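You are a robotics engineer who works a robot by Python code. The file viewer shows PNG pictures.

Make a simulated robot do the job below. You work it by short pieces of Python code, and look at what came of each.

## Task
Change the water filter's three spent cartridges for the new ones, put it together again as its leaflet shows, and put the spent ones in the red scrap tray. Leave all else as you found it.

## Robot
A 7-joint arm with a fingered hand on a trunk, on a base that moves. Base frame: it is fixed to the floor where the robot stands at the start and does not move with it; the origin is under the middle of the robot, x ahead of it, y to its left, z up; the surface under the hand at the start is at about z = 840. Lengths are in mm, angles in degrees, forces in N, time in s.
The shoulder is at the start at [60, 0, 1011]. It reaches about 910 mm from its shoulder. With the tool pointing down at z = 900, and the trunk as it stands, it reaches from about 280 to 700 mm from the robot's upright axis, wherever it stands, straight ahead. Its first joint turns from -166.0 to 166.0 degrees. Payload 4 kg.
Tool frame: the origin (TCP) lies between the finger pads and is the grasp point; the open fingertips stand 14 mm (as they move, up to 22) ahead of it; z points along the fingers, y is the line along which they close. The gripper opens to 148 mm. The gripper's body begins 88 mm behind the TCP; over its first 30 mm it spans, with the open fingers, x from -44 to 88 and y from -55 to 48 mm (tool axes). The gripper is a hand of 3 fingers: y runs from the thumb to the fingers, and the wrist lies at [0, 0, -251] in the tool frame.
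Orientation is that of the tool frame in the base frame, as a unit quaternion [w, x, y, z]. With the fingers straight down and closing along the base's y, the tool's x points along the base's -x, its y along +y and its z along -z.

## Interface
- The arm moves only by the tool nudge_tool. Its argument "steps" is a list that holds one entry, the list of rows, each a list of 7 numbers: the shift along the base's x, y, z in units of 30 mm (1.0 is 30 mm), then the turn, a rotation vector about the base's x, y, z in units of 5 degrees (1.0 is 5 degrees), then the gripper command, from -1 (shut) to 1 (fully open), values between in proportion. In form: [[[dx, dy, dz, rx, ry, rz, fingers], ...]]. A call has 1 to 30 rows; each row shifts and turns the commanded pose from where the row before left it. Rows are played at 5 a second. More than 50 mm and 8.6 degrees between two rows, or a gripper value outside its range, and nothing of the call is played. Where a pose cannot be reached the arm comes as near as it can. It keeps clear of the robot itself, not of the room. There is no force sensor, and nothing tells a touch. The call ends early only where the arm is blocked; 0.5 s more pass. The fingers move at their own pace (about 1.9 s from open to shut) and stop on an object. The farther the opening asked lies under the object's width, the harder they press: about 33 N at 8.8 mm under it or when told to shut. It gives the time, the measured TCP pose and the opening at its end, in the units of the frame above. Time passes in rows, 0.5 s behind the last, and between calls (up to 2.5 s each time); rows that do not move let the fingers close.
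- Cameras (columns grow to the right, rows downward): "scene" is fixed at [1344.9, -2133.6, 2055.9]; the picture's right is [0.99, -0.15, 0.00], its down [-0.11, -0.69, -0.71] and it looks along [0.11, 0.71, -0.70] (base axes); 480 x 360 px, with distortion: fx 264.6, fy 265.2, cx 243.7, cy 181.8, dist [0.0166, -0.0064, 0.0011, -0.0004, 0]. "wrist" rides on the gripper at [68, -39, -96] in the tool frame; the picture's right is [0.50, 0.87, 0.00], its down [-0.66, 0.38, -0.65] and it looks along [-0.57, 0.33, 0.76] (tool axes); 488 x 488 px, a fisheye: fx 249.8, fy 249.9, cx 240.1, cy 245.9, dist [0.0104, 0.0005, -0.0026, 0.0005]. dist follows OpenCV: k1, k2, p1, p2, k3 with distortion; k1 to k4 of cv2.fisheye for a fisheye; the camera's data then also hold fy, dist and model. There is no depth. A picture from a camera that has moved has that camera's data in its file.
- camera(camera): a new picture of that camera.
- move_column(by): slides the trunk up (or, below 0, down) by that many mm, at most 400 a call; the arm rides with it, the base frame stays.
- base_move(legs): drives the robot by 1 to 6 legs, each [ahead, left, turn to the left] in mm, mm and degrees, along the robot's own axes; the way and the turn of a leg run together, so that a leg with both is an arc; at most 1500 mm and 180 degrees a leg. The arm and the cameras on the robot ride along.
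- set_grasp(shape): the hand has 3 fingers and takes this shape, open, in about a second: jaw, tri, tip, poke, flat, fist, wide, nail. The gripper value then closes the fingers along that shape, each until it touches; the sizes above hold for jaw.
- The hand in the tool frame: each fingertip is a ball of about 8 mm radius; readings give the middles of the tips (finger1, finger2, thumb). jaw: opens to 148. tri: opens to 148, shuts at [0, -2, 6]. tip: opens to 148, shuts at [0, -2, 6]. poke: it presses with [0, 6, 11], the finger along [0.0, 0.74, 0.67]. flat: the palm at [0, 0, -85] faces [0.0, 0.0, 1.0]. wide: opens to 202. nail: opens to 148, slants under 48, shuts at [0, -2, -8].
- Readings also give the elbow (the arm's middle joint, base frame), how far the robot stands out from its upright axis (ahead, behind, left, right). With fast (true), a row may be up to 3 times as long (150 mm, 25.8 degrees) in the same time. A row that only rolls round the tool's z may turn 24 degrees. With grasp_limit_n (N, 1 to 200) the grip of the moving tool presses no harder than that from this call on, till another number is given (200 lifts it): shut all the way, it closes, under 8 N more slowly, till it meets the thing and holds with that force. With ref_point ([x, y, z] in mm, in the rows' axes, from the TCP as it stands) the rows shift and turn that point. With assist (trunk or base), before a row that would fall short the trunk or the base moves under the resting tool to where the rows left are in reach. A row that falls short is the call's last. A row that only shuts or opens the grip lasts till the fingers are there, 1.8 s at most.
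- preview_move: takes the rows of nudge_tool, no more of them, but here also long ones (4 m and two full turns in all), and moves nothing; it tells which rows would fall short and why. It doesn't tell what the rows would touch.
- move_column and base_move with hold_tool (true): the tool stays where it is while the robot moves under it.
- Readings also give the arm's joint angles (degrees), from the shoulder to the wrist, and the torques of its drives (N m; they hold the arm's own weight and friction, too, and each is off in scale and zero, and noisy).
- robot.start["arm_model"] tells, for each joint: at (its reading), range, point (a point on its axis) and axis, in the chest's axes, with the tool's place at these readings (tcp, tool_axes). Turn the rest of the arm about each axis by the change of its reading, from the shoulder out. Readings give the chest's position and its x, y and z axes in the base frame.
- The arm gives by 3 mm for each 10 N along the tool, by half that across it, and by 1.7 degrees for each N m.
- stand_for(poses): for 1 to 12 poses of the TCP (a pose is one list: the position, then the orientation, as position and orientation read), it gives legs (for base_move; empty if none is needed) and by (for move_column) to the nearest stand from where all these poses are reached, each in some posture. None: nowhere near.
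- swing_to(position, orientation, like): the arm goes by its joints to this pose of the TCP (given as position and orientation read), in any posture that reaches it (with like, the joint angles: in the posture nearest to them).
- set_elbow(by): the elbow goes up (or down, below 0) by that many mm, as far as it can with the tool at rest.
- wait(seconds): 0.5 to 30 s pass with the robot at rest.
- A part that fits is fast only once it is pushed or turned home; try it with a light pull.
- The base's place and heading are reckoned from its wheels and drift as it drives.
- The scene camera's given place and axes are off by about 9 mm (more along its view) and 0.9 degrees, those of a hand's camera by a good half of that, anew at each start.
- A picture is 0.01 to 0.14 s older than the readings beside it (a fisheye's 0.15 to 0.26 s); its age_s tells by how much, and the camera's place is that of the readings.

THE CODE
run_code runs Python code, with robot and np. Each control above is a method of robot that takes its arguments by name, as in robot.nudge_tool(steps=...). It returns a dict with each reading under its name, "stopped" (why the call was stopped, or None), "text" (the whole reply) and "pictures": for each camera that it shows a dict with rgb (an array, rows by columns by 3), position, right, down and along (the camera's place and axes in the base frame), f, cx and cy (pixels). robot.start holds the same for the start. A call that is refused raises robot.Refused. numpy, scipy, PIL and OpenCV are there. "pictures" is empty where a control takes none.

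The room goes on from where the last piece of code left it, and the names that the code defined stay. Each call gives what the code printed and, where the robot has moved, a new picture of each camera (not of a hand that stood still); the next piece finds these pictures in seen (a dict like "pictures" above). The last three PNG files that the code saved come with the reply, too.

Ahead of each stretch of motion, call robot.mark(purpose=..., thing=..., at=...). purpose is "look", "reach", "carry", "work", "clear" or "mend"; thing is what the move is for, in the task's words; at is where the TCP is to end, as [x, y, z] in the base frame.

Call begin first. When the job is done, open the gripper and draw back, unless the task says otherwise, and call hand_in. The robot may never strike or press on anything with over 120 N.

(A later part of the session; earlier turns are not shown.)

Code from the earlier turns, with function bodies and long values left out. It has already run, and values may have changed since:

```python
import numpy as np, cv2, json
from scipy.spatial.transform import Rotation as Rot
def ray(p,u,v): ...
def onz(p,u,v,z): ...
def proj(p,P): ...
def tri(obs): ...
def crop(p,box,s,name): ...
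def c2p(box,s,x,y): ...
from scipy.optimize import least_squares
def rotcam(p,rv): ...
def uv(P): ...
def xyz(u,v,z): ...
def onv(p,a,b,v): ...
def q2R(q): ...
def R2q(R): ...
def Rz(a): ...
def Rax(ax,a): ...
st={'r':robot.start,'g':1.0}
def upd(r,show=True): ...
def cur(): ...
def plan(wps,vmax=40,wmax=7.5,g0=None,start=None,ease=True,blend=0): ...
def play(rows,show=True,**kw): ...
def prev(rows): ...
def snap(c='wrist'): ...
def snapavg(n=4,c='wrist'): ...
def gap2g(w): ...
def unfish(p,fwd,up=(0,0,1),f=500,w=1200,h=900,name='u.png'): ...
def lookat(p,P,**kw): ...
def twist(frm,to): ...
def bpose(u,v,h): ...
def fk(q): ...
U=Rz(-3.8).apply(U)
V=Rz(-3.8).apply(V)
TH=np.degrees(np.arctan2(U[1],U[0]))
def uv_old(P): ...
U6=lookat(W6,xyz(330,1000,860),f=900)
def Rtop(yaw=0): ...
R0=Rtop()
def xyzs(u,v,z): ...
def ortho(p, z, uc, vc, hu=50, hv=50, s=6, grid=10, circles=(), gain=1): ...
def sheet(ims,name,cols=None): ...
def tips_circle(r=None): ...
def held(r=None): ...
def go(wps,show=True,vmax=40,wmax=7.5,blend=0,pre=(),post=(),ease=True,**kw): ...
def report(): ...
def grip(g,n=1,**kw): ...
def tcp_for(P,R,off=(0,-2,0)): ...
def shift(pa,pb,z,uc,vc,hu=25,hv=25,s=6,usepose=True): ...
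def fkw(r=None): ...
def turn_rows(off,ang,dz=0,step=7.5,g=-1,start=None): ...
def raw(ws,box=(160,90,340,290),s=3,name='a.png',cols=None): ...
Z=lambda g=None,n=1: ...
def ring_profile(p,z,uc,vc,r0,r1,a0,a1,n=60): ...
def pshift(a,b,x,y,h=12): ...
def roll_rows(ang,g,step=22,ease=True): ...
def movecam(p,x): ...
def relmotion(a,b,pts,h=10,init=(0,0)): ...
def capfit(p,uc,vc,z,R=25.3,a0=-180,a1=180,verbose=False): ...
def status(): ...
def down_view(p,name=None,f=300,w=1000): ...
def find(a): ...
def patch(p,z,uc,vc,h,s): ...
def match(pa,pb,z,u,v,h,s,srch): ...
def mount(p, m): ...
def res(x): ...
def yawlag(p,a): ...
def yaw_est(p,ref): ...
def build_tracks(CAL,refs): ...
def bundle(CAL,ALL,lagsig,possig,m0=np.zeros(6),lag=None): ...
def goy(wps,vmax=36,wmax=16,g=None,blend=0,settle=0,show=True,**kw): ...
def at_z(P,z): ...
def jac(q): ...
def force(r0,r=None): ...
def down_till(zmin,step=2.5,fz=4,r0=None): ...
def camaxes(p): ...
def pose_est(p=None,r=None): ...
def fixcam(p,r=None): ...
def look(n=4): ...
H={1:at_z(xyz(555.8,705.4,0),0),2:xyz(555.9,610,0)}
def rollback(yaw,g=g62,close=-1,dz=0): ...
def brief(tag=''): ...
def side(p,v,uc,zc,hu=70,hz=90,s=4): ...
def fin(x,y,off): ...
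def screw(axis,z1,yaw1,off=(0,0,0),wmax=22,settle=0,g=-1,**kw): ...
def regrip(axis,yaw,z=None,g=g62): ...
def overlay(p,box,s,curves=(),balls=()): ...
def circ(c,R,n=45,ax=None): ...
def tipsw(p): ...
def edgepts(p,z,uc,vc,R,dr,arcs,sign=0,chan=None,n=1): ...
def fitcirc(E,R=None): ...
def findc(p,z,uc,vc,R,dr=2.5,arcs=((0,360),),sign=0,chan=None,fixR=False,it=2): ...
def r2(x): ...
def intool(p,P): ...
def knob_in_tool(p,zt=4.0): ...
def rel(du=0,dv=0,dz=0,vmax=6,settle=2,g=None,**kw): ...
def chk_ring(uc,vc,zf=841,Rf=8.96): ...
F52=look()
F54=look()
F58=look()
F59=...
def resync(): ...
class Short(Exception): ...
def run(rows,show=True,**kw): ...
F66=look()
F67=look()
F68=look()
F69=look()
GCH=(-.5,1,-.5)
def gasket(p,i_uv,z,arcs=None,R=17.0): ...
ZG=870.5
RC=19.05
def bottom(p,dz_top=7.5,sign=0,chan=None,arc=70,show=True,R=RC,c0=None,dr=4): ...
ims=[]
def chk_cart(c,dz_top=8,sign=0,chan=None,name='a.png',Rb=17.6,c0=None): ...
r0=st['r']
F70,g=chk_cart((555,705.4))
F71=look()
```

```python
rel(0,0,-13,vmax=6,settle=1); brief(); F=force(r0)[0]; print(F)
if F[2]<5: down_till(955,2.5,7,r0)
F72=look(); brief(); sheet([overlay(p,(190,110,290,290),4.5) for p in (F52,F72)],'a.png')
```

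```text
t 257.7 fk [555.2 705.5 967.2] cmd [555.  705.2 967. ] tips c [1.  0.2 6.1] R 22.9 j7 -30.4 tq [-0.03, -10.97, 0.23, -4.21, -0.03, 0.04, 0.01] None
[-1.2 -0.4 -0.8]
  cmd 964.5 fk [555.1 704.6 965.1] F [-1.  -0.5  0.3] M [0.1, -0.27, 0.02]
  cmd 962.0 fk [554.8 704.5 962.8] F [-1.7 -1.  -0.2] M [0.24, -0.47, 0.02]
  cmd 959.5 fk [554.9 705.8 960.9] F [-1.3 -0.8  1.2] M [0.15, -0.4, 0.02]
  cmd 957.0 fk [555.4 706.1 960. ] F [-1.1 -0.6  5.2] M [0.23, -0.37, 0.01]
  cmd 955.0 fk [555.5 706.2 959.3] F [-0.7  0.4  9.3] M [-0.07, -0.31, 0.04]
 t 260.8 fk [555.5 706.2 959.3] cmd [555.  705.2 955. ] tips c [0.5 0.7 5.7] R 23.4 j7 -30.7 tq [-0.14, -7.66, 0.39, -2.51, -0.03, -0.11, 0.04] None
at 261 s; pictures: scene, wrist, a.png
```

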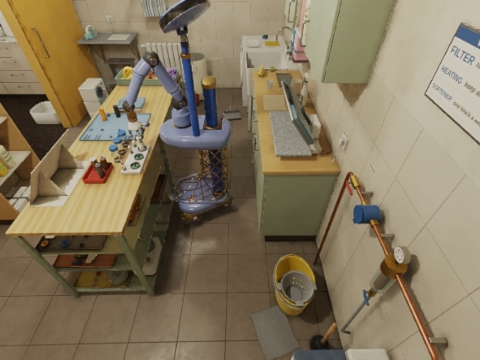

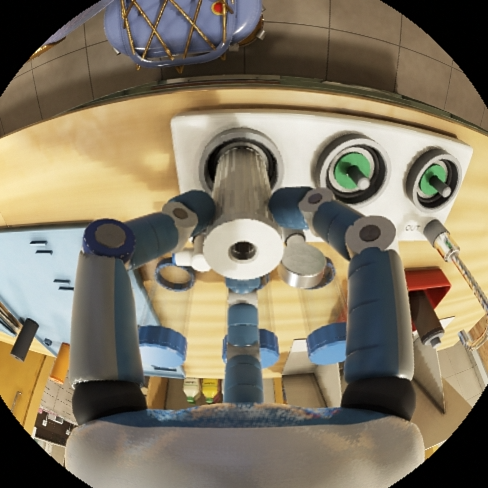

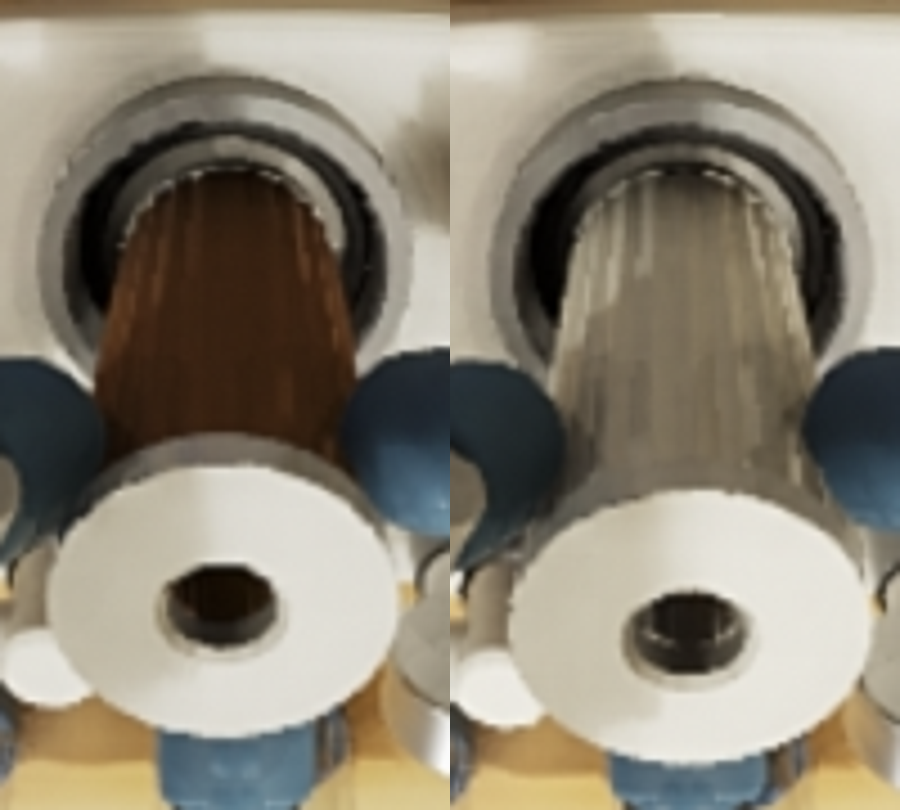

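```python
OR=onz(U6,697,101,940.3); BK=onz(U6,817,274,840.3); print('orange',uv(OR),uv(onz(U6,690,223,840.3)),'black',uv(BK))
print('black from 66',uv(onz(F66,30,221,840.3)), 'orange 67',uv(onz(F67,48,348,940.3)))
print('chest',uv(st['r']['chest position']))
robot.mark(purpose="clear",thing="new white cartridge",at=[float(x) for x in at_z(H[1],1010)])
run([[0,0,3/30,0,0,0,-1],[0,0,0,0,0,0,gap2g(50)]],False)
robot.mark(purpose="reach",thing="new black cartridge",at=[float(x) for x in at_z(BK,934)])
p=st['cmd'][0].copy()
goy([(at_z(p,1000),0,None,16)],show=False,settle=1); F73=look()
goy([(at_z(p-40*U+35*V,1015),0),(xyz(270,1005,1000),0,gap2g(56))],blend=0.8,show=False); brief()
b=st['r']['robot x, y, heading']; print(uv([b[0],b[1],0]),b[2]-TH)
sheet([ortho(F73,970.4,556,705.4,28,28,12,5,circles=[(555.2,705.4,19)])],'a.png')
```

```text
orange [ 109.6 1154.7  940.3] [ 112.  1156.3  840.3] black [ 204.7 1217.9  840.3]
black from 66 [ 207.  1221.1  840.3] orange 67 [ 131.  1135.2  940.3]
chest [ 899.8  878.9 1147.4]
 t 266.7 fk [ 272.2 1006.3 1000.6] cmd [ 270. 1005. 1000.] tips c [ 0.  -0.   6.3] R 35.9 j7 -78.0 tq [-0.29, -20.28, -1.13, -5.64, -0.14, -0.01, 0.05] None
[899.5 880.2   0. ] 179.68851485724016
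at 267 s; pictures: scene, wrist, a.png
```

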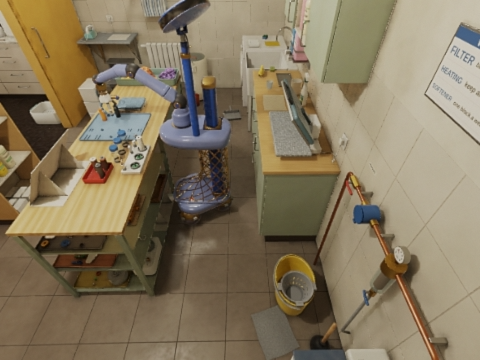

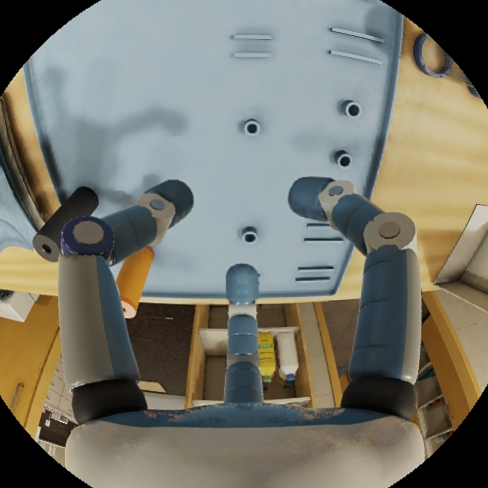

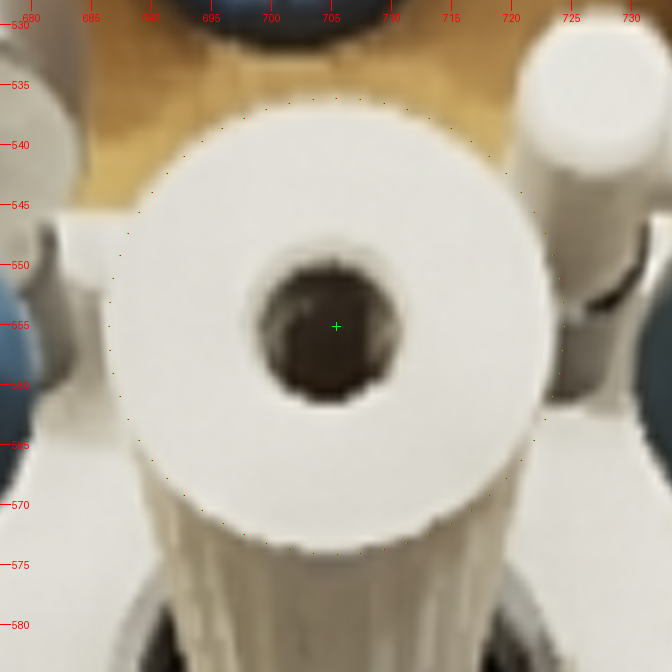

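```python
def bmove(u,v,h=180):
    b=st['r']['robot x, y, heading']; leg=twist(b,bpose(u,v,h))
    if abs(leg[2])<0.8: leg=twist(b,[*bpose(u,v,h)[:2],b[2]])
    r=robot.base_move(legs=[leg]); st['r']=r; b=r['robot x, y, heading']; print('base',uv([b[0],b[1],0]),round(b[2]-TH,2),r['stopped']); resync()
bmove(898,1075)
F74=look(); w=uv(F74['tcp'])
sheet([ortho(F74,940.3,206,1219,35,35,9,5),ortho(F74,940.3,112,1156,35,35,9,5)],'a.png')
```

```text
base [ 899.7 1074.5    0. ] 179.79 None
resync [ 271.3 1205.   999. ] rot off [-0.13, -0.11, -0.08]
at 269 s; pictures: scene, wrist, a.png
```

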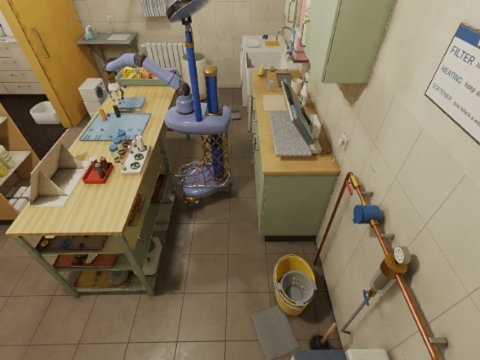

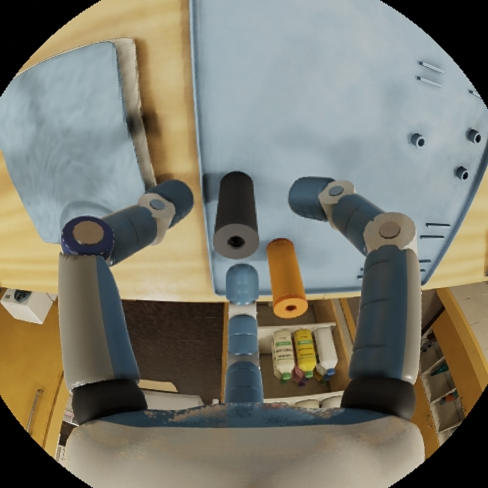

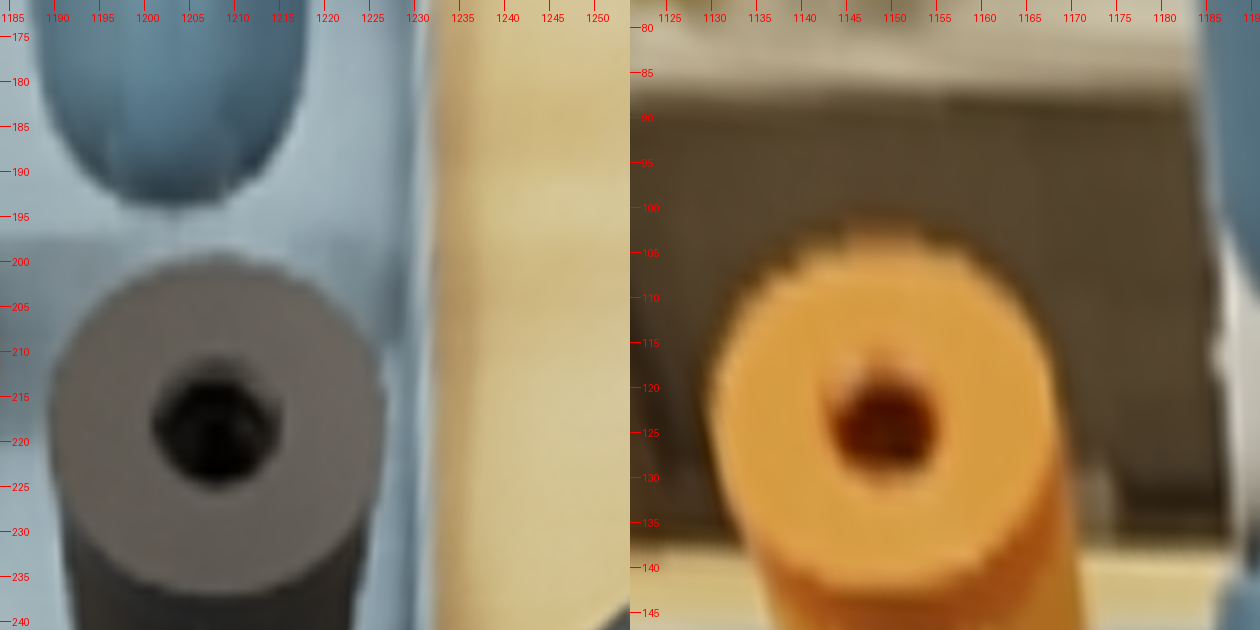

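```python
BK=xyz(217.3,1208.2,0); robot.mark(purpose="reach",thing="new black cartridge",at=[float(x) for x in at_z(BK,934)])
goy([(at_z(BK+5*U,975),0,gap2g(56),25),(at_z(BK,960),0,gap2g(54),15),(at_z(BK,934),0,gap2g(50),15)],blend=0.6,show=False,settle=3); F75=look(); brief()
w=uv(F75['tcp']); t=findc(F75,940.3,w[0],w[1],19,dr=3.5,arcs=[(60,150),(210,300)],sign=0); print('top',r2(t),'tcp',w)
sheet([ortho(F75,940.3,w[0],w[1],28,28,12,5,circles=[t[:3]]),ortho(F75,840.3,w[0],w[1],28,28,12,5,circles=[(t[0],t[1],17)])],'a.png')
```

```text
t 270.4 fk [ 216.6 1207.7  934.6] cmd [ 217.3 1208.2  934. ] tips c [0.7 0.1 5.8] R 32.7 j7 -75.7 tq [0.06, -23.05, -0.84, -5.68, -0.05, -0.01, 0.01] None
top [217.32, 1207.31, 19.38, 0.13] tcp [ 216.4 1208.2  934. ]
at 270 s; pictures: scene, wrist, a.png
```

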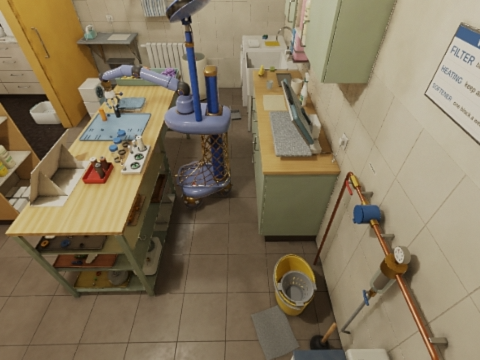

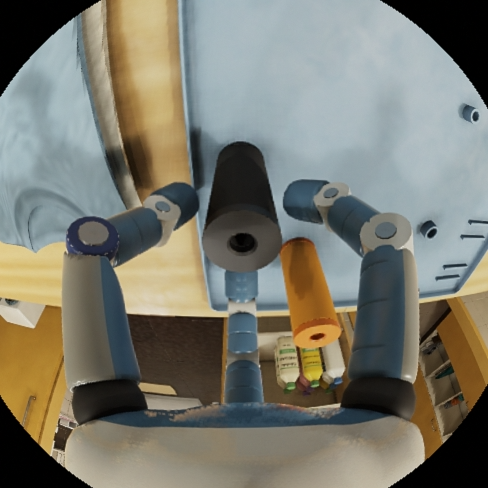

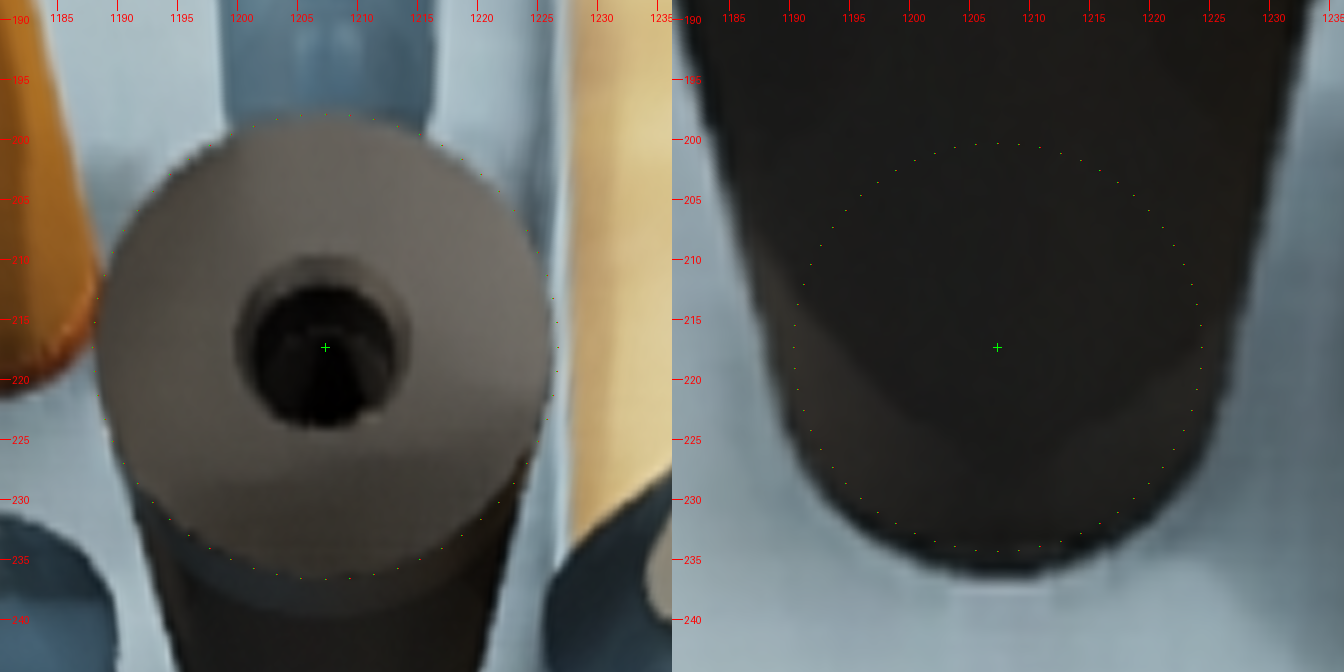

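```python
grip(-1,2,grasp_limit_n=15,show=False); brief('grip'); F76=look()
robot.mark(purpose="carry",thing="new black cartridge",at=[float(x) for x in at_z(H[2],962)])
p=st['cmd'][0].copy()
goy([(p+[0,0,20],0,None,10),(at_z(p+45*U-45*V,1020),0),(xyz(450,900,1072),0),(xyz(505,665,1072),0),(xyz(556,610,1055),0),(xyz(556,610,1035),0,None,20)],vmax=42,blend=0.9,show=False,settle=3); F77=look(); brief()
sheet([ortho(F77,ZG,556,610,50,150,4.5,10,circles=[(555.3,610.3,16.8),(555.3,515.5,16.8)])],'a.png')
```

```text
grip t 271.9 fk [ 217.  1207.7  934. ] cmd [ 217.3 1208.2  934. ] tips c [ 3.4 -0.5  5.5] R 24.3 j7 -75.7 tq [0.12, -22.46, -0.76, -6.08, -0.06, 0.07, 0.04] None
 t 277.0 fk [ 555.   608.9 1037.2] cmd [ 556.  610. 1035.] tips c [ 4.4 -1.1  5.1] R 23.9 j7 -1.4 tq [0.27, -19.27, 0.26, -5.91, 0.0, 0.0, -0.03] None
at 277 s; pictures: scene, wrist, a.png
```

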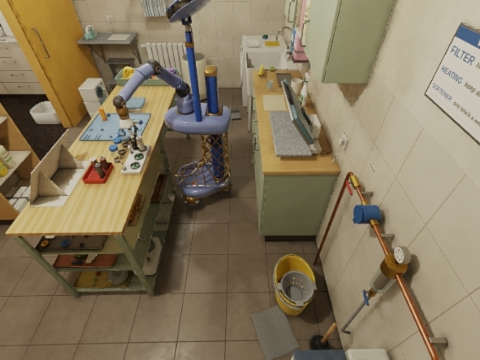

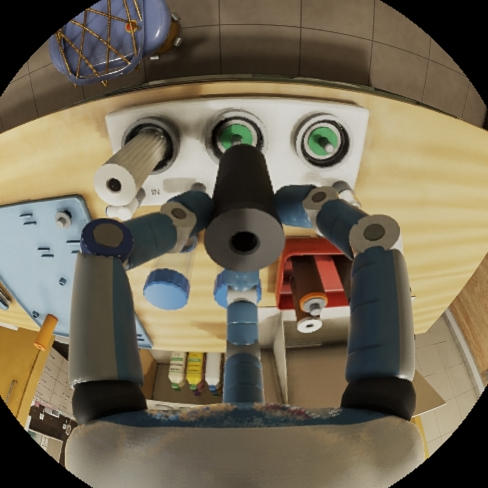

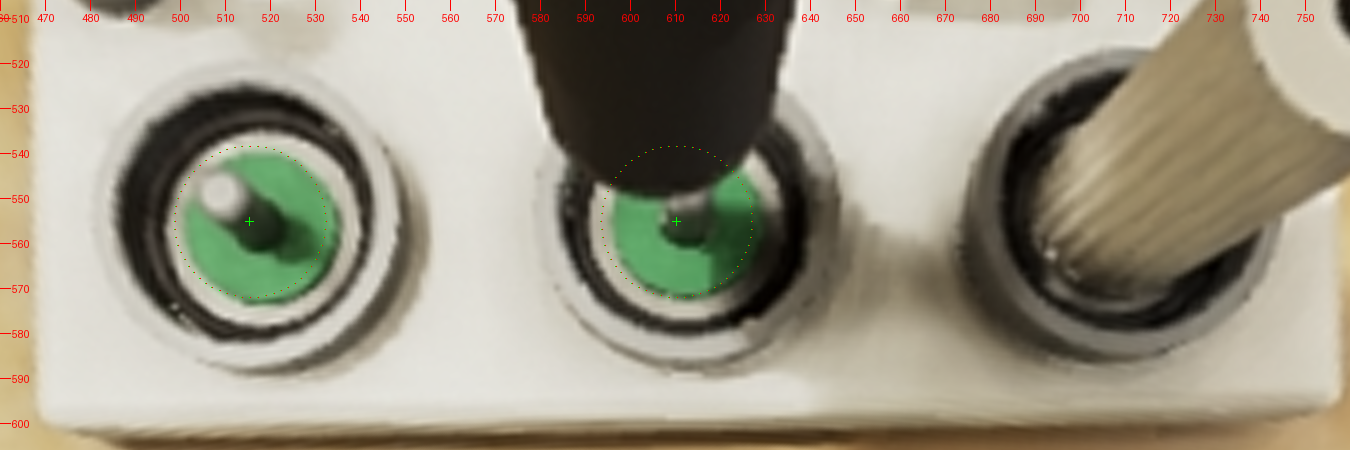

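```python
def topfit(p,dz=7.5,arcs=None,sign=0,chan=None,Rt=19.1,c0=None):
    w=uv(p['tcp']); cp=uv(p['position']); z=w[2]+dz; c=w if c0 is None else c0
    a=np.degrees(np.arctan2(cp[1]-w[1],cp[0]-w[0])); arcs=arcs or [(a+70,a+150),(a+210,a+290)]
    t=findc(p,z,c[0],c[1],19,dr=5,arcs=arcs,sign=sign,chan=chan,it=3); s=Rt/t[2]
    return np.array([cp[0]+(t[0]-cp[0])*s,cp[1]+(t[1]-cp[1])*s,cp[2]+(z-cp[2])*s]),t
for n,p in [('75',F75),('76',F76),('77',F77)]:
    T,t=topfit(p); w=uv(p['tcp']); f,z,im=bottom(p,6.5,sign=1,arc=60); print(n,'top rel',r2(T-w),r2(t),'bottom rel',r2(f[:2]-w[:2]),r2(f))
g=gasket(F77,(555.3,612.5),ZG); print('gasket',r2(g),'tcp',uv(F77['tcp'])); im.save('a.png')
```

```text
75 top rel [1.58, -0.9, 7.25] [218.18, 1207.31, 19.05, 0.06] bottom rel [1.28, -0.74] [217.67, 1207.47, 19.05, 0.07]
76 top rel [3.45, -1.5, 8.41] [219.33, 1206.72, 19.3, 0.29] bottom rel [1.91, -1.43] [218.55, 1206.79, 19.05, 0.11]
77 top rel [2.92, -2.26, 8.36] [556.58, 607.24, 19.29, 0.12] bottom rel [-0.67, -2.52] [553.72, 607.0, 19.05, 0.18]
gasket [555.19, 612.61, 16.69, 0.26] tcp [ 554.4  609.5 1036.2]
at 277 s; pictures: a.png
```

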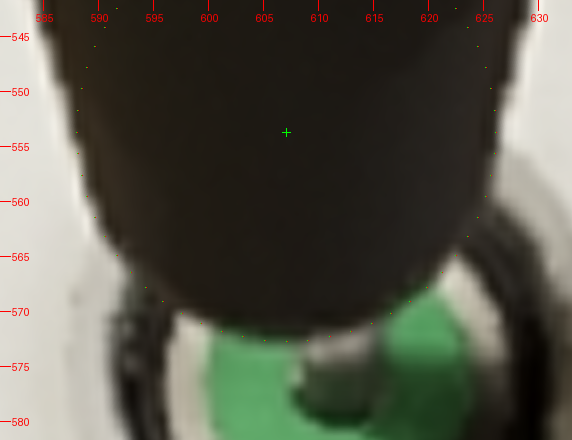

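```python
def align_cart(c,dz_top=6.5,sign=1,chan=None,bias=0.4,c0=None):
    p=look(); w=uv(p['tcp']); cp=uv(p['position']); a=np.degrees(np.arctan2(cp[1]-c[1],cp[0]-c[0]))
    g=findc(p,ZG,c[0],c[1],16.8,dr=3,arcs=[(a-55,a+55)],sign=-1,chan=GCH,fixR=True,it=3)
    f,z,im=bottom(p,dz_top,sign=sign,chan=chan,arc=45,c0=c0 if c0 is not None else g,dr=3.5)
    d=g[:2]-f[:2]-bias*np.array([np.cos(np.radians(a)),np.sin(np.radians(a))]); print('tcp',w,'gasket',r2(g),'bottom',r2(f),'zb',round(z,1),'delta',r2(d))
    sheet([ortho(p,ZG,g[0]+8,g[1],20,26,11,5,circles=[g[:3]]),im],'a.png'); return p,d
rel(1.1,5.6,-42.5,vmax=16,settle=3); brief(); r0=st['r']
F78,d=align_cart((555.2,612.6))
```

```text
t 278.5 fk [557.3 614.9 993.3] cmd [557.1 615.6 992.5] tips c [ 4.4 -1.1  5.1] R 23.9 j7 -1.4 tq [0.25, -18.31, 0.22, -5.96, -0.02, 0.06, 0.02] None
tcp [557.  615.1 992.9] gasket [555.29, 612.09, 16.8, 0.15] bottom [555.45, 610.77, 19.05, 0.19] zb 899.4 delta [-0.55, 1.31]
at 279 s; pictures: scene, wrist, a.png
```

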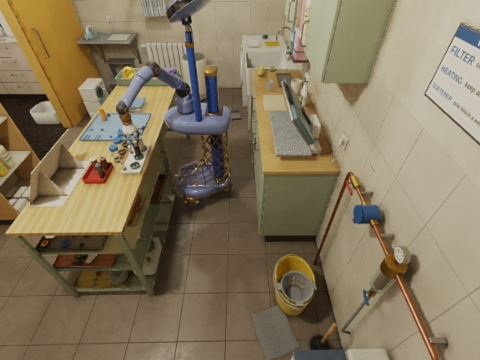

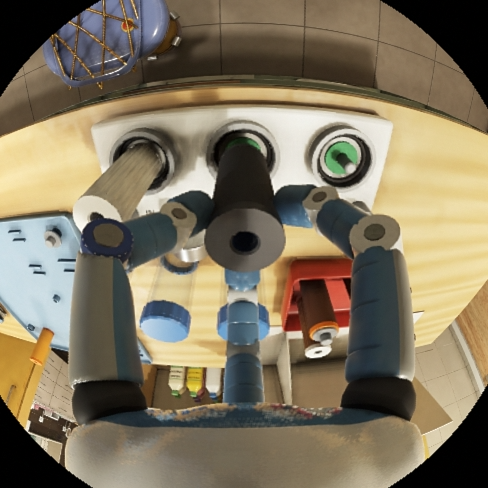

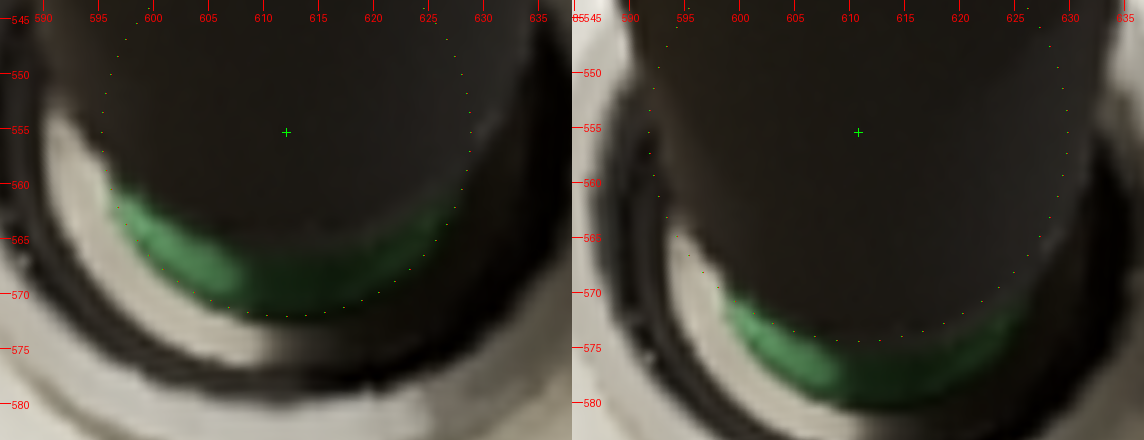

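```python
def seat(zseat,r0,fmax=4.5,press=7):
    rel(0,0,-4,vmax=4,settle=0); F=force(r0)[0]; brief(); print(F)
    if F[2]>fmax: return False
    rel(0,0,zseat+3-uv(fkw()[0])[2],vmax=6,settle=1); F=force(r0)[0]; brief(); print(F)
    if F[2]>press: return False
    return down_till(st['cmd'][0][2]-12,2.5,press,r0)
rel(-1.2,-0.5,-9,vmax=5,settle=1); brief(); F=force(r0)[0]; print(F)
if F[2]<4.5: print(seat(962,r0))
F79=look(); print(topfit(F79,8.5)); sheet([overlay(p,(190,110,290,290),4.5) for p in (F58,F79)],'a.png')
```

```text
t 279.4 fk [556.3 613.6 985.3] cmd [555.9 615.1 983.5] tips c [4.3 0.2 5.3] R 23.2 j7 -1.4 tq [0.26, -19.51, 0.35, -5.42, -0.01, -0.06, -0.01] None
[-1.7 -2.7 -0.9]
 t 280.1 fk [556.4 613.5 981. ] cmd [555.9 615.1 979.5] tips c [4.4 0.3 5.1] R 23.3 j7 -1.4 tq [-0.33, -19.49, 0.56, -5.52, 0.06, -0.01, 0.01] None
[-2.3 -2.  -1.1]
 t 281.6 fk [556.7 613.  964.7] cmd [555.9 615.1 963.5] tips c [4.4 0.3 5.1] R 23.3 j7 -1.3 tq [-0.55, -19.7, 0.74, -5.49, 0.17, 0.01, 0.01] None
[-2.8 -2.1 -1.5]
  cmd 961.0 fk [556.5 612.9 962.8] F [-2.2 -1.6 -0.5] M [0.56, -0.36, -0.02]
  cmd 958.5 fk [555.4 612.8 961.5] F [-2.5 -1.1  3. ] M [0.51, -0.33, -0.02]
  cmd 956.0 fk [555.6 613.3 961.4] F [-3.5 -0.5  8.4] M [0.43, -0.33, -0.02]
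True
(array([557.1, 611.4, 969.7]), array([557. , 611.4,  19.1,   0.1]))
at 284 s; pictures: scene, wrist, a.png
```

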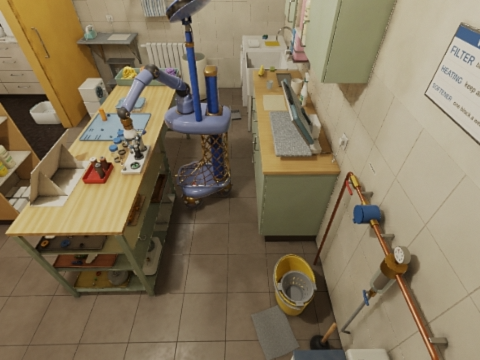

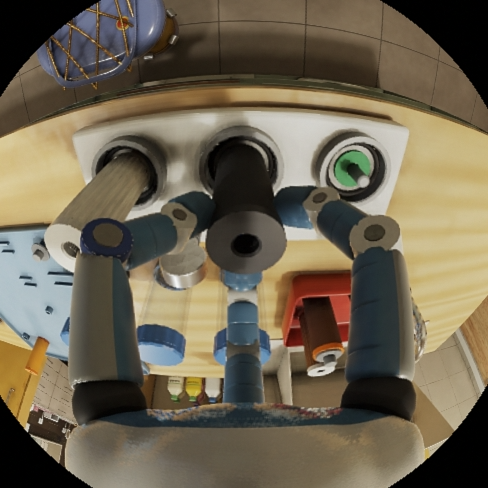

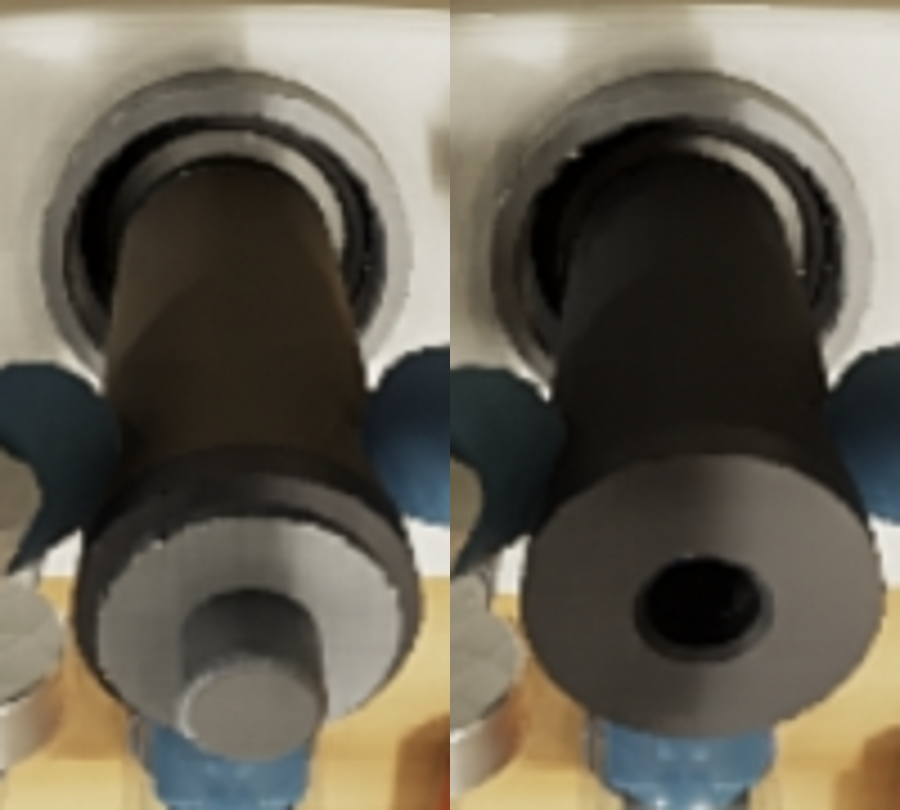

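```python
robot.mark(purpose="clear",thing="new black cartridge",at=[float(x) for x in at_z(H[2],1010)])
run([[0,0,3/30,0,0,0,-1],[0,0,0,0,0,0,gap2g(50)]],False)
p=st['cmd'][0].copy()
goy([(at_z(p,1002),0,None,16)],show=False,settle=1); F80=look(); print('black top',topfit(F80,-31))
TILT=15.5; RTL=Rax(V,TILT)*R0
OR=xyz(122.5,1149.2,0); robot.mark(purpose="reach",thing="new orange cartridge",at=[float(x) for x in at_z(OR,930)])
wp=[(xyz(510,640,1020),R0),(xyz(440,850,1022),R0),(xyz(220,1100,1005),RTL,gap2g(58)),(at_z(OR+12*U,972),RTL,gap2g(58),25)]
rows=plan(wp,vmax=42,start=st['cmd'],blend=.9); prev(rows+plan([(at_z(OR+1.5*U,965),RTL),(at_z(OR+1.5*U,929),RTL)],start=(wp[-1][0],RTL)))
```

```text
black top (array([553.7, 611.9, 970.2]), array([555.3, 612. ,  18.7,   0.1]))
23 rows: every row is in reach
fingertips at the last pose, as now bent (base frame): [[620.0, -26.0, 920.0], [579.0, 13.0, 933.0], [632.0, 31.0, 920.0]]
at 287 s; pictures: scene, wrist
```

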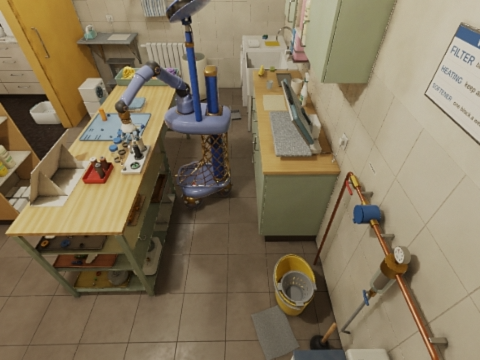

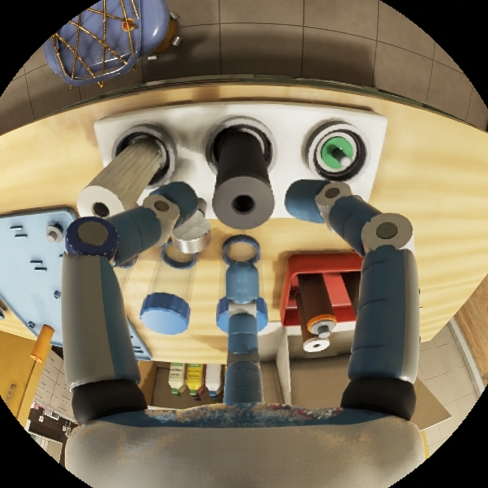

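```python
run(rows+Z(gap2g(58),3),False); F81=look(); brief()
OCH=(1,0,-1)
T,t=topfit(F81,940.3-F81['tcp'][2],c0=(122.5,1149.2),sign=-1,chan=OCH); print(r2(T),r2(t),uv(F81['tcp']))
sheet([ortho(F81,940.3,t[0],t[1],28,28,12,5,circles=[t[:3]]),ortho(F81,840.3,t[0],t[1],28,28,12,5,circles=[(t[0],t[1],19)])],'a.png')
```

```text
t 291.2 fk [ 135.4 1146.8  972.4] cmd [ 134.5 1149.2  972. ] tips c [-0.1  0.1  6.2] R 37.2 j7 -68.9 tq [-0.14, -23.29, -0.06, -5.98, -0.02, -0.31, 0.04] None
[122.2, 1148.41, 941.77] [120.57, 1148.41, 19.37, 0.23] [ 135.1 1147.5  972.5]
at 291 s; pictures: scene, wrist, a.png
```

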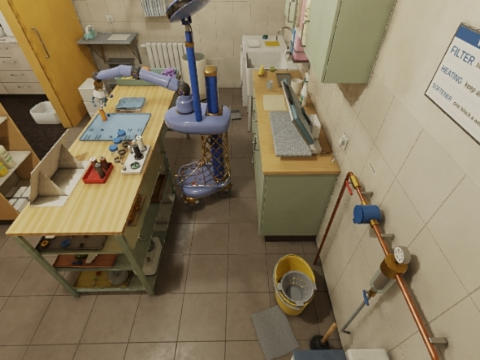

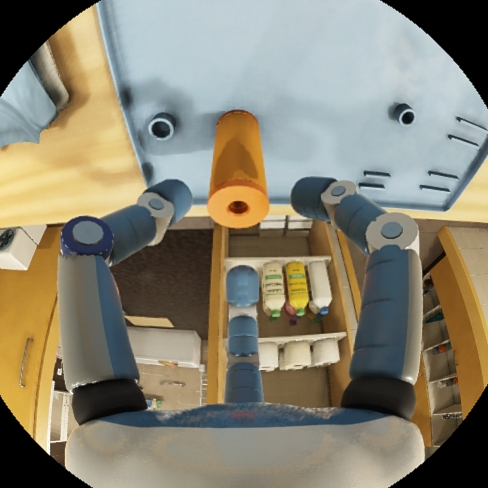

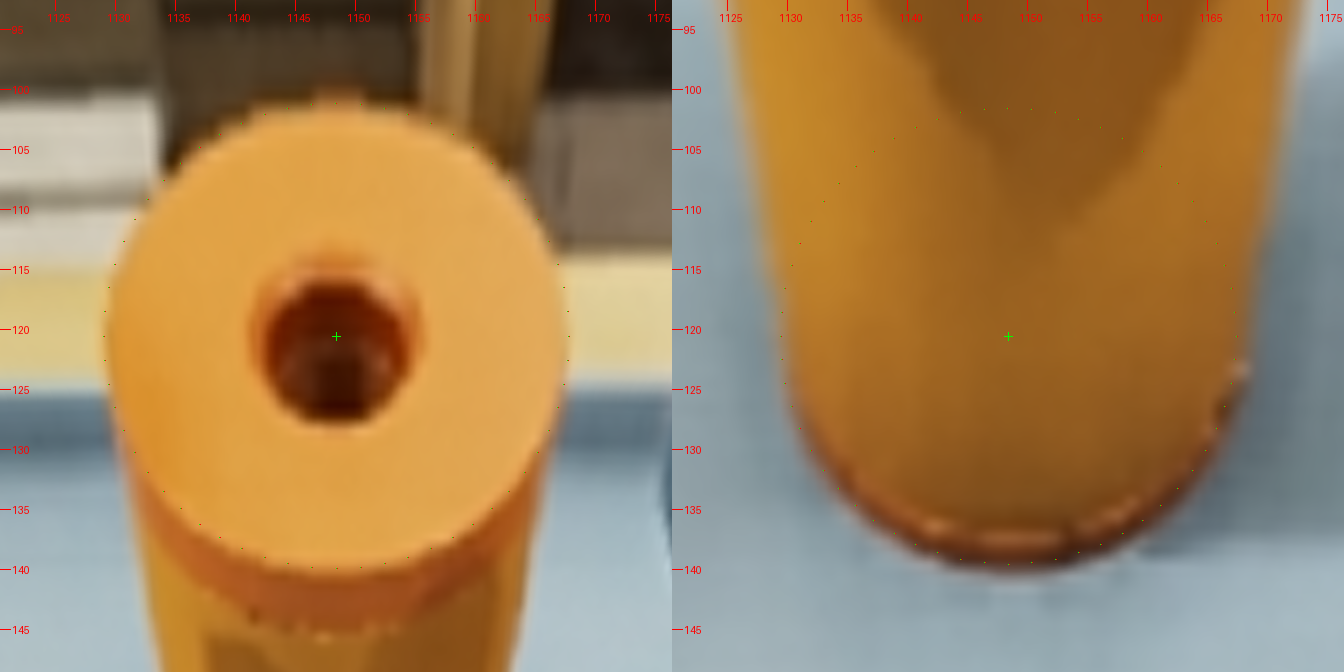

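```python
p=st['cmd'][0].copy(); d=-12.5*U+1.0*V
go([(p+d+[0,0,-12],None,gap2g(56),14),(p+d+[0,0,-43],None,gap2g(50),14)],show=False,blend=.5,post=Z(gap2g(50),3)); F82=look(); brief()
T,t=topfit(F82,940.3-F82['tcp'][2],c0=(121,1148.5),sign=-1,chan=OCH); print(r2(T),r2(t),uv(F82['tcp'])); print([uv(x) for x in tipsw(F82)],[round(float(np.hypot(*(uv(x)[:2]-t[:2]))),1) for x in tipsw(F82)])
overlay(F82,(180,90,300,290),4.5).save('a.png')
```

```text
t 292.9 fk [ 122.  1148.7  930.8] cmd [ 122.  1150.2  929. ] tips c [0.2 0.3 5.9] R 33.1 j7 -68.4 tq [0.07, -23.48, -0.04, -6.39, -0.03, -0.27, 0.04] None
[122.96, 1149.78, 941.92] [120.31, 1149.78, 19.61, 0.16] [ 121.7 1149.4  930.4]
[array([ 136. , 1120.4,  920. ]), array([  88.3, 1149.7,  933.7]), array([ 136.1, 1177.7,  920.6])] [33.3, 32.0, 32.1]
at 293 s; pictures: scene, wrist, a.png
```

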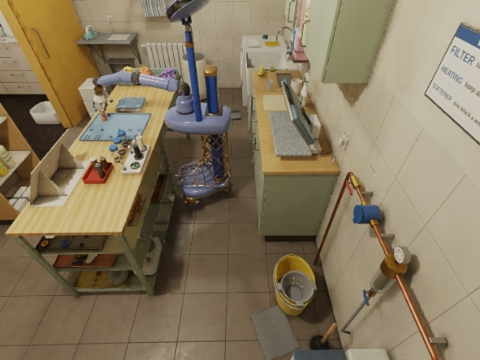

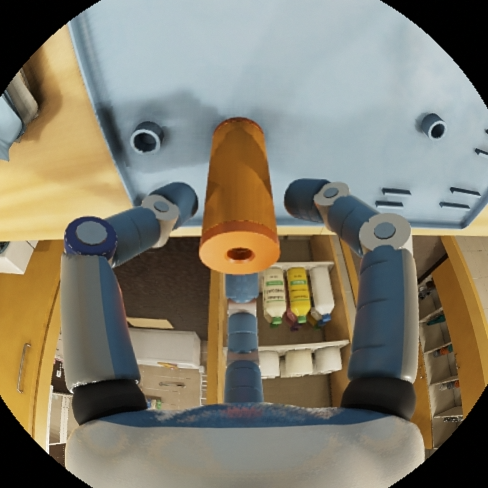

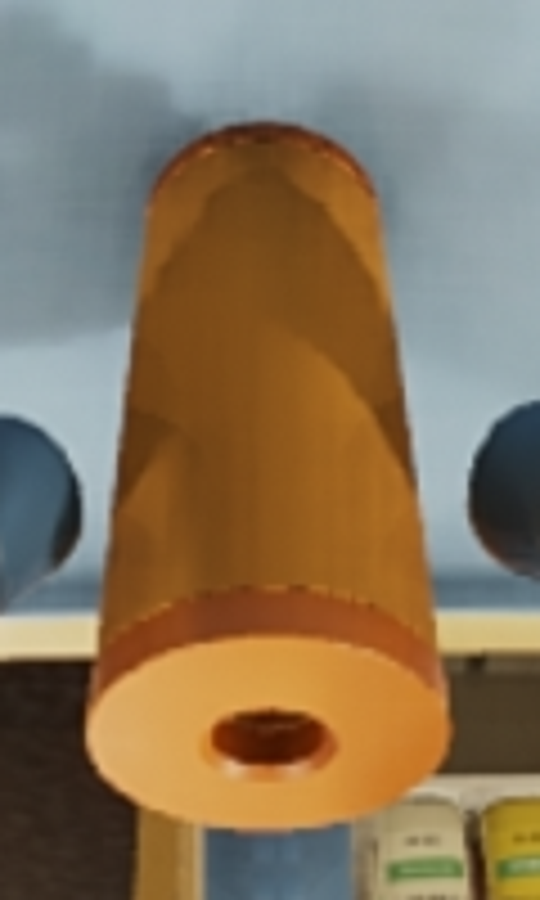

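```python
run([[0,0,-2.5/30,0,0,0,gap2g(50)],[0,0,0,0,0,0,-1],[0,0,0,0,0,0,-1],[0,0,0,0,0,0,-1]],False,grasp_limit_n=15); brief('grip'); F83=look()
robot.mark(purpose="carry",thing="new orange cartridge",at=[float(x) for x in at_z(H[3],958)])
p=st['cmd'][0].copy()
go([(p+[0,0,12]+1*U,None,-1,6),(p+[0,0,35]+12*U,None,-1,14)],show=False,post=Z(-1,2)); F84=look(); brief()
sheet([overlay(q,(180,90,300,290),4.5) for q in (F82,F83,F84)],'a.png')
```

```text
grip t 294.6 fk [ 121.9 1148.7  929.1] cmd [ 122.  1150.2  926.5] tips c [ 4.6 -3.4  5.8] R 24.8 j7 -68.5 tq [0.17, -23.21, 0.0, -6.52, -0.01, -0.24, 0.03] None
 t 296.1 fk [ 133.6 1148.8  964.1] cmd [ 134.  1150.2  961.5] tips c [ 3.9 -2.5  4.7] R 23.8 j7 -68.9 tq [0.15, -23.01, -0.2, -6.75, -0.02, -0.23, 0.03] None
at 296 s; pictures: scene, wrist, a.png
```

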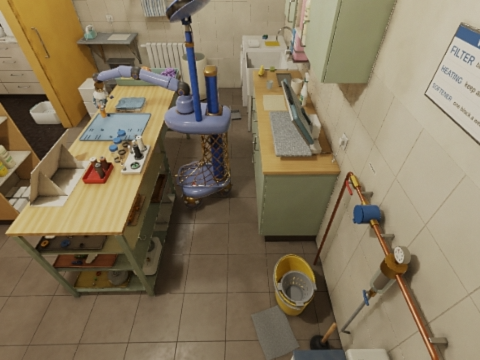

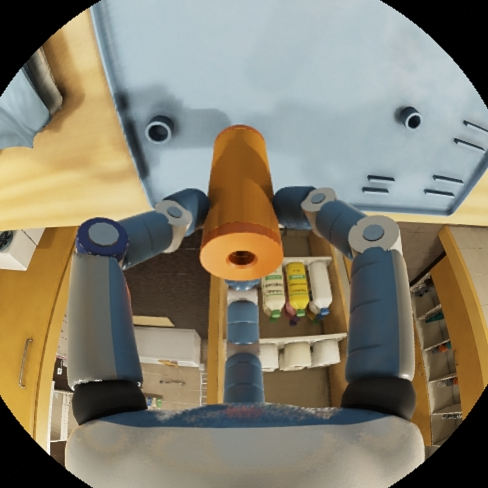

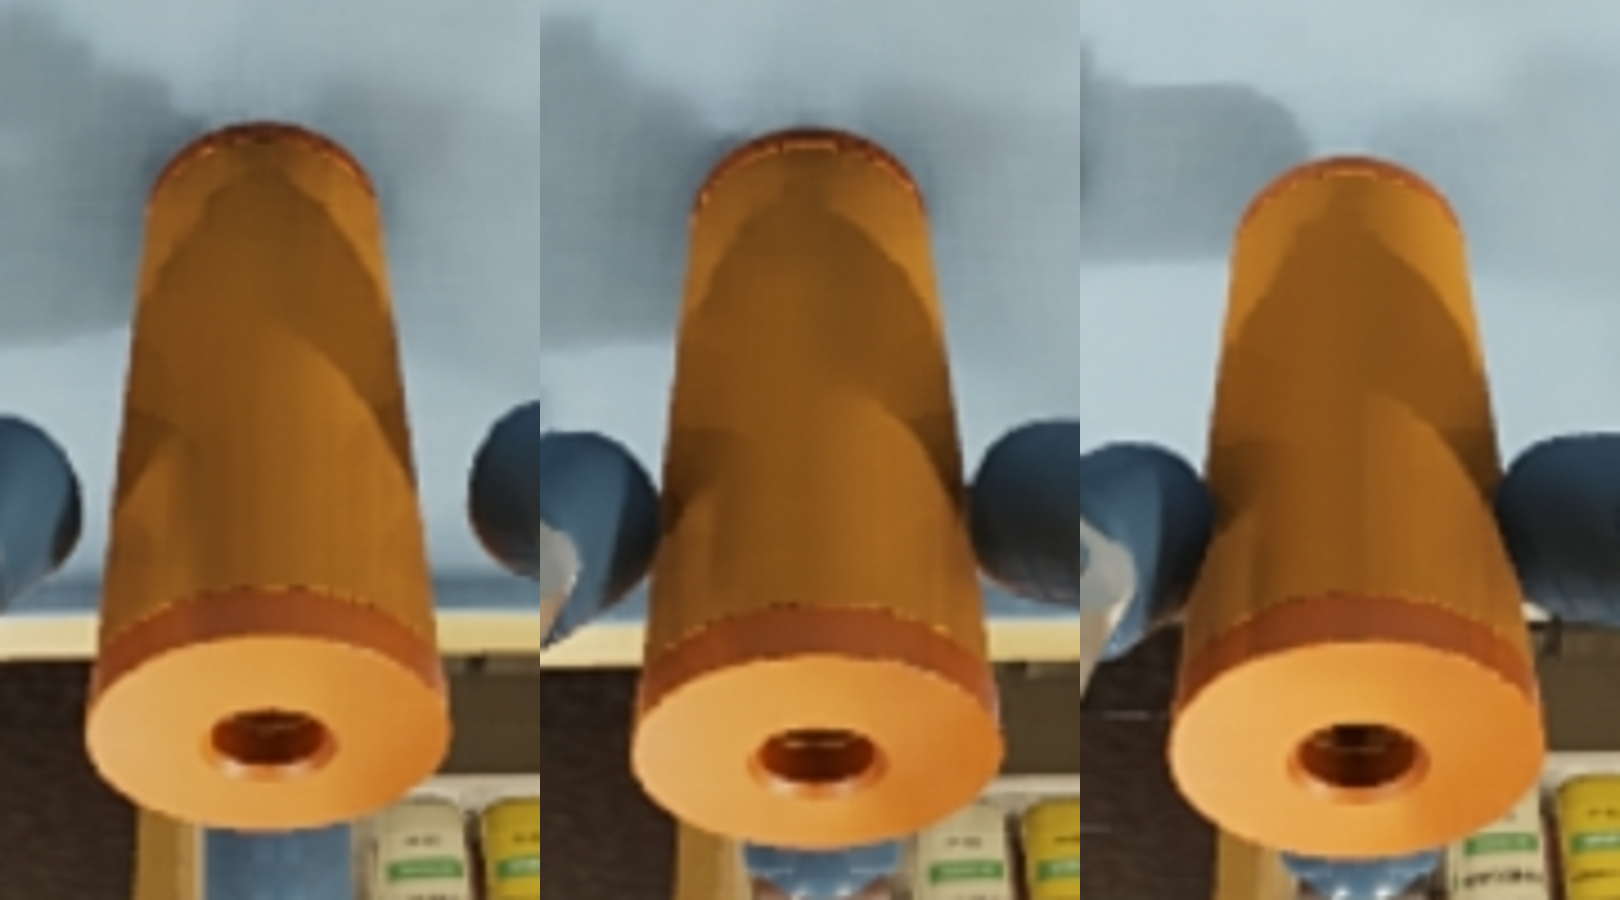

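```python
p=st['cmd'][0].copy()
go([(at_z(p+70*U-30*V,1020),None,-1),(xyz(330,1010,1082),None,-1),(xyz(515,810,1085),None,-1)],vmax=40,blend=.9,show=False); brief()
Rbefore=st['cmd'][1]; b0=st['r']['robot x, y, heading']
leg=twist(b0,[*bpose(899,840,180)[:2],b0[2]]); r=robot.base_move(legs=[leg]); st['r']=r; b=r['robot x, y, heading']; print('base',uv([b[0],b[1],0]),round(b[2]-TH,2),r['stopped'])
P,R=pose_est(); st['cmd']=(P,Rz(b[2]-b0[2])*Rbefore); print(uv(P),r2(np.degrees((R*st['cmd'][1].inv()).as_rotvec())))
F85=look()
def cylfit(p,top,axis,L=100,Rr=19.05,it=5,srch=4.0,chan=None,Rb=None,bot_arc=70,top_arcs=((0,360),),box=(190,95,295,290),name=None):
    Rb=Rb or Rr; x=np.r_[top,0,0]; axis=np.array(axis,float)/np.linalg.norm(axis)
    img=cv2.GaussianBlur(p['rgb'].astype(np.float32),(0,0),0.6)
    tc=p['position']-np.array(top); a0=np.arctan2(tc@V,tc@U)
    at=np.concatenate([np.radians(np.arange(a,b,6.)) for a,b in top_arcs])+a0; ab=np.radians(np.arange(-bot_arc,bot_arc+1,5.))+a0
    def model(x,da=0):
        ax=Rot.from_rotvec(np.radians(x[3])*U+np.radians(x[4])*V).apply(axis); e1=np.cross(V,ax); e1/=np.linalg.norm(e1); e2=np.cross(ax,e1)
        ring=lambda c,R,a: c+R*(np.cos(a+da)[:,None]*e1+np.sin(a+da)[:,None]*e2)
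        return np.r_[ring(x[:3],Rr,at),ring(x[:3]-L*ax,Rb,ab)],ax
    for k in range(it):
        q=proj(p,model(x)[0]); tn=proj(p,model(x,.01)[0])-q; tn/=np.linalg.norm(tn,axis=1)[:,None]; nn=np.c_[tn[:,1],-tn[:,0]]
        s=np.arange(-srch,srch+.01,.1); Pq=(q[:,None]+s[None,:,None]*nn[:,None]).astype(np.float32)
        I=cv2.remap(img,Pq[...,0],Pq[...,1],cv2.INTER_CUBIC); I=cv2.GaussianBlur(I,(0,0),2,sigmaY=.01); D=np.gradient(I,axis=1)
        G=np.linalg.norm(D,axis=2) if chan is None else np.abs(D@np.array(chan,np.float32))
        j=G.argmax(1); ok=(j>1)&(j<len(s)-2); E=q+s[j][:,None]*nn
        r=least_squares(lambda y:((proj(p,model(y)[0])-E)*nn).sum(1)[ok],x,loss='soft_l1',f_scale=.3); x=r.x; srch=max(1.5,srch*.7)
    pts,ax=model(x); im=overlay(p,box,5,curves=[pts])
    if name: im.save(name)
    return x[:3],ax,x[:3]-L*ax,np.median(np.abs(r.fun)),im
def showcyl(n,p,res):
    T,ax,Bt,e,im=res; print(n,'top',uv(T),'bottom',uv(Bt),'lean(u,v) deg',r2(np.degrees([ax@U,ax@V])),'res',round(e,2),'| tool: top',intool(p,T),'bot',intool(p,Bt))
ims=[]
res=cylfit(F82,xyz(121,1149.5,940.3),[0,0,1]); showcyl('82',F82,res); ims.append(res[4])
for n,p in [('84',F84),('85',F85)]:
    res=cylfit(p,p['tcp']+[0,0,11]+1*U,Rax(V,5).apply([0,0,1]),srch=6,it=7); showcyl(n,p,res); ims.append(res[4])
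sheet(ims,'a.png')
```

```text
t 299.6 fk [ 515.5  808.6 1087.6] cmd [ 515.  810. 1085.] tips c [ 3.9 -2.5  4.7] R 23.8 j7 -3.2 tq [0.44, -10.69, 0.3, -5.91, -0.2, -0.25, 0.0] None
base [895.8 835.7   0. ] 179.29 None
[ 512.6  569.4 1086.7] [-0.12, -0.11, 0.26]
82 top [ 122.6 1149.5  941.7] bottom [ 122.2 1150.2  841.7] lean(u,v) deg [0.23, -0.35] res 0.18 | tool: top [ -1.9   0.9 -11.1] bot [ 20.3 -12.9  85.4]
84 top [ 136.2 1148.8  978. ] bottom [ 128.4 1149.6  878.3] lean(u,v) deg [4.44, -0.43] res 0.21 | tool: top [ -0.4   1.2 -15. ] bot [15.7 -9.1 83.1]
85 top [ 515.4  568.1 1101. ] bottom [ 506.4  569.3 1001.4] lean(u,v) deg [5.18, -0.69] res 0.23 | tool: top [ -0.5   1.5 -14.9] bot [14.2 -8.5 83.5]
at 302 s; pictures: scene, wrist, a.png
```

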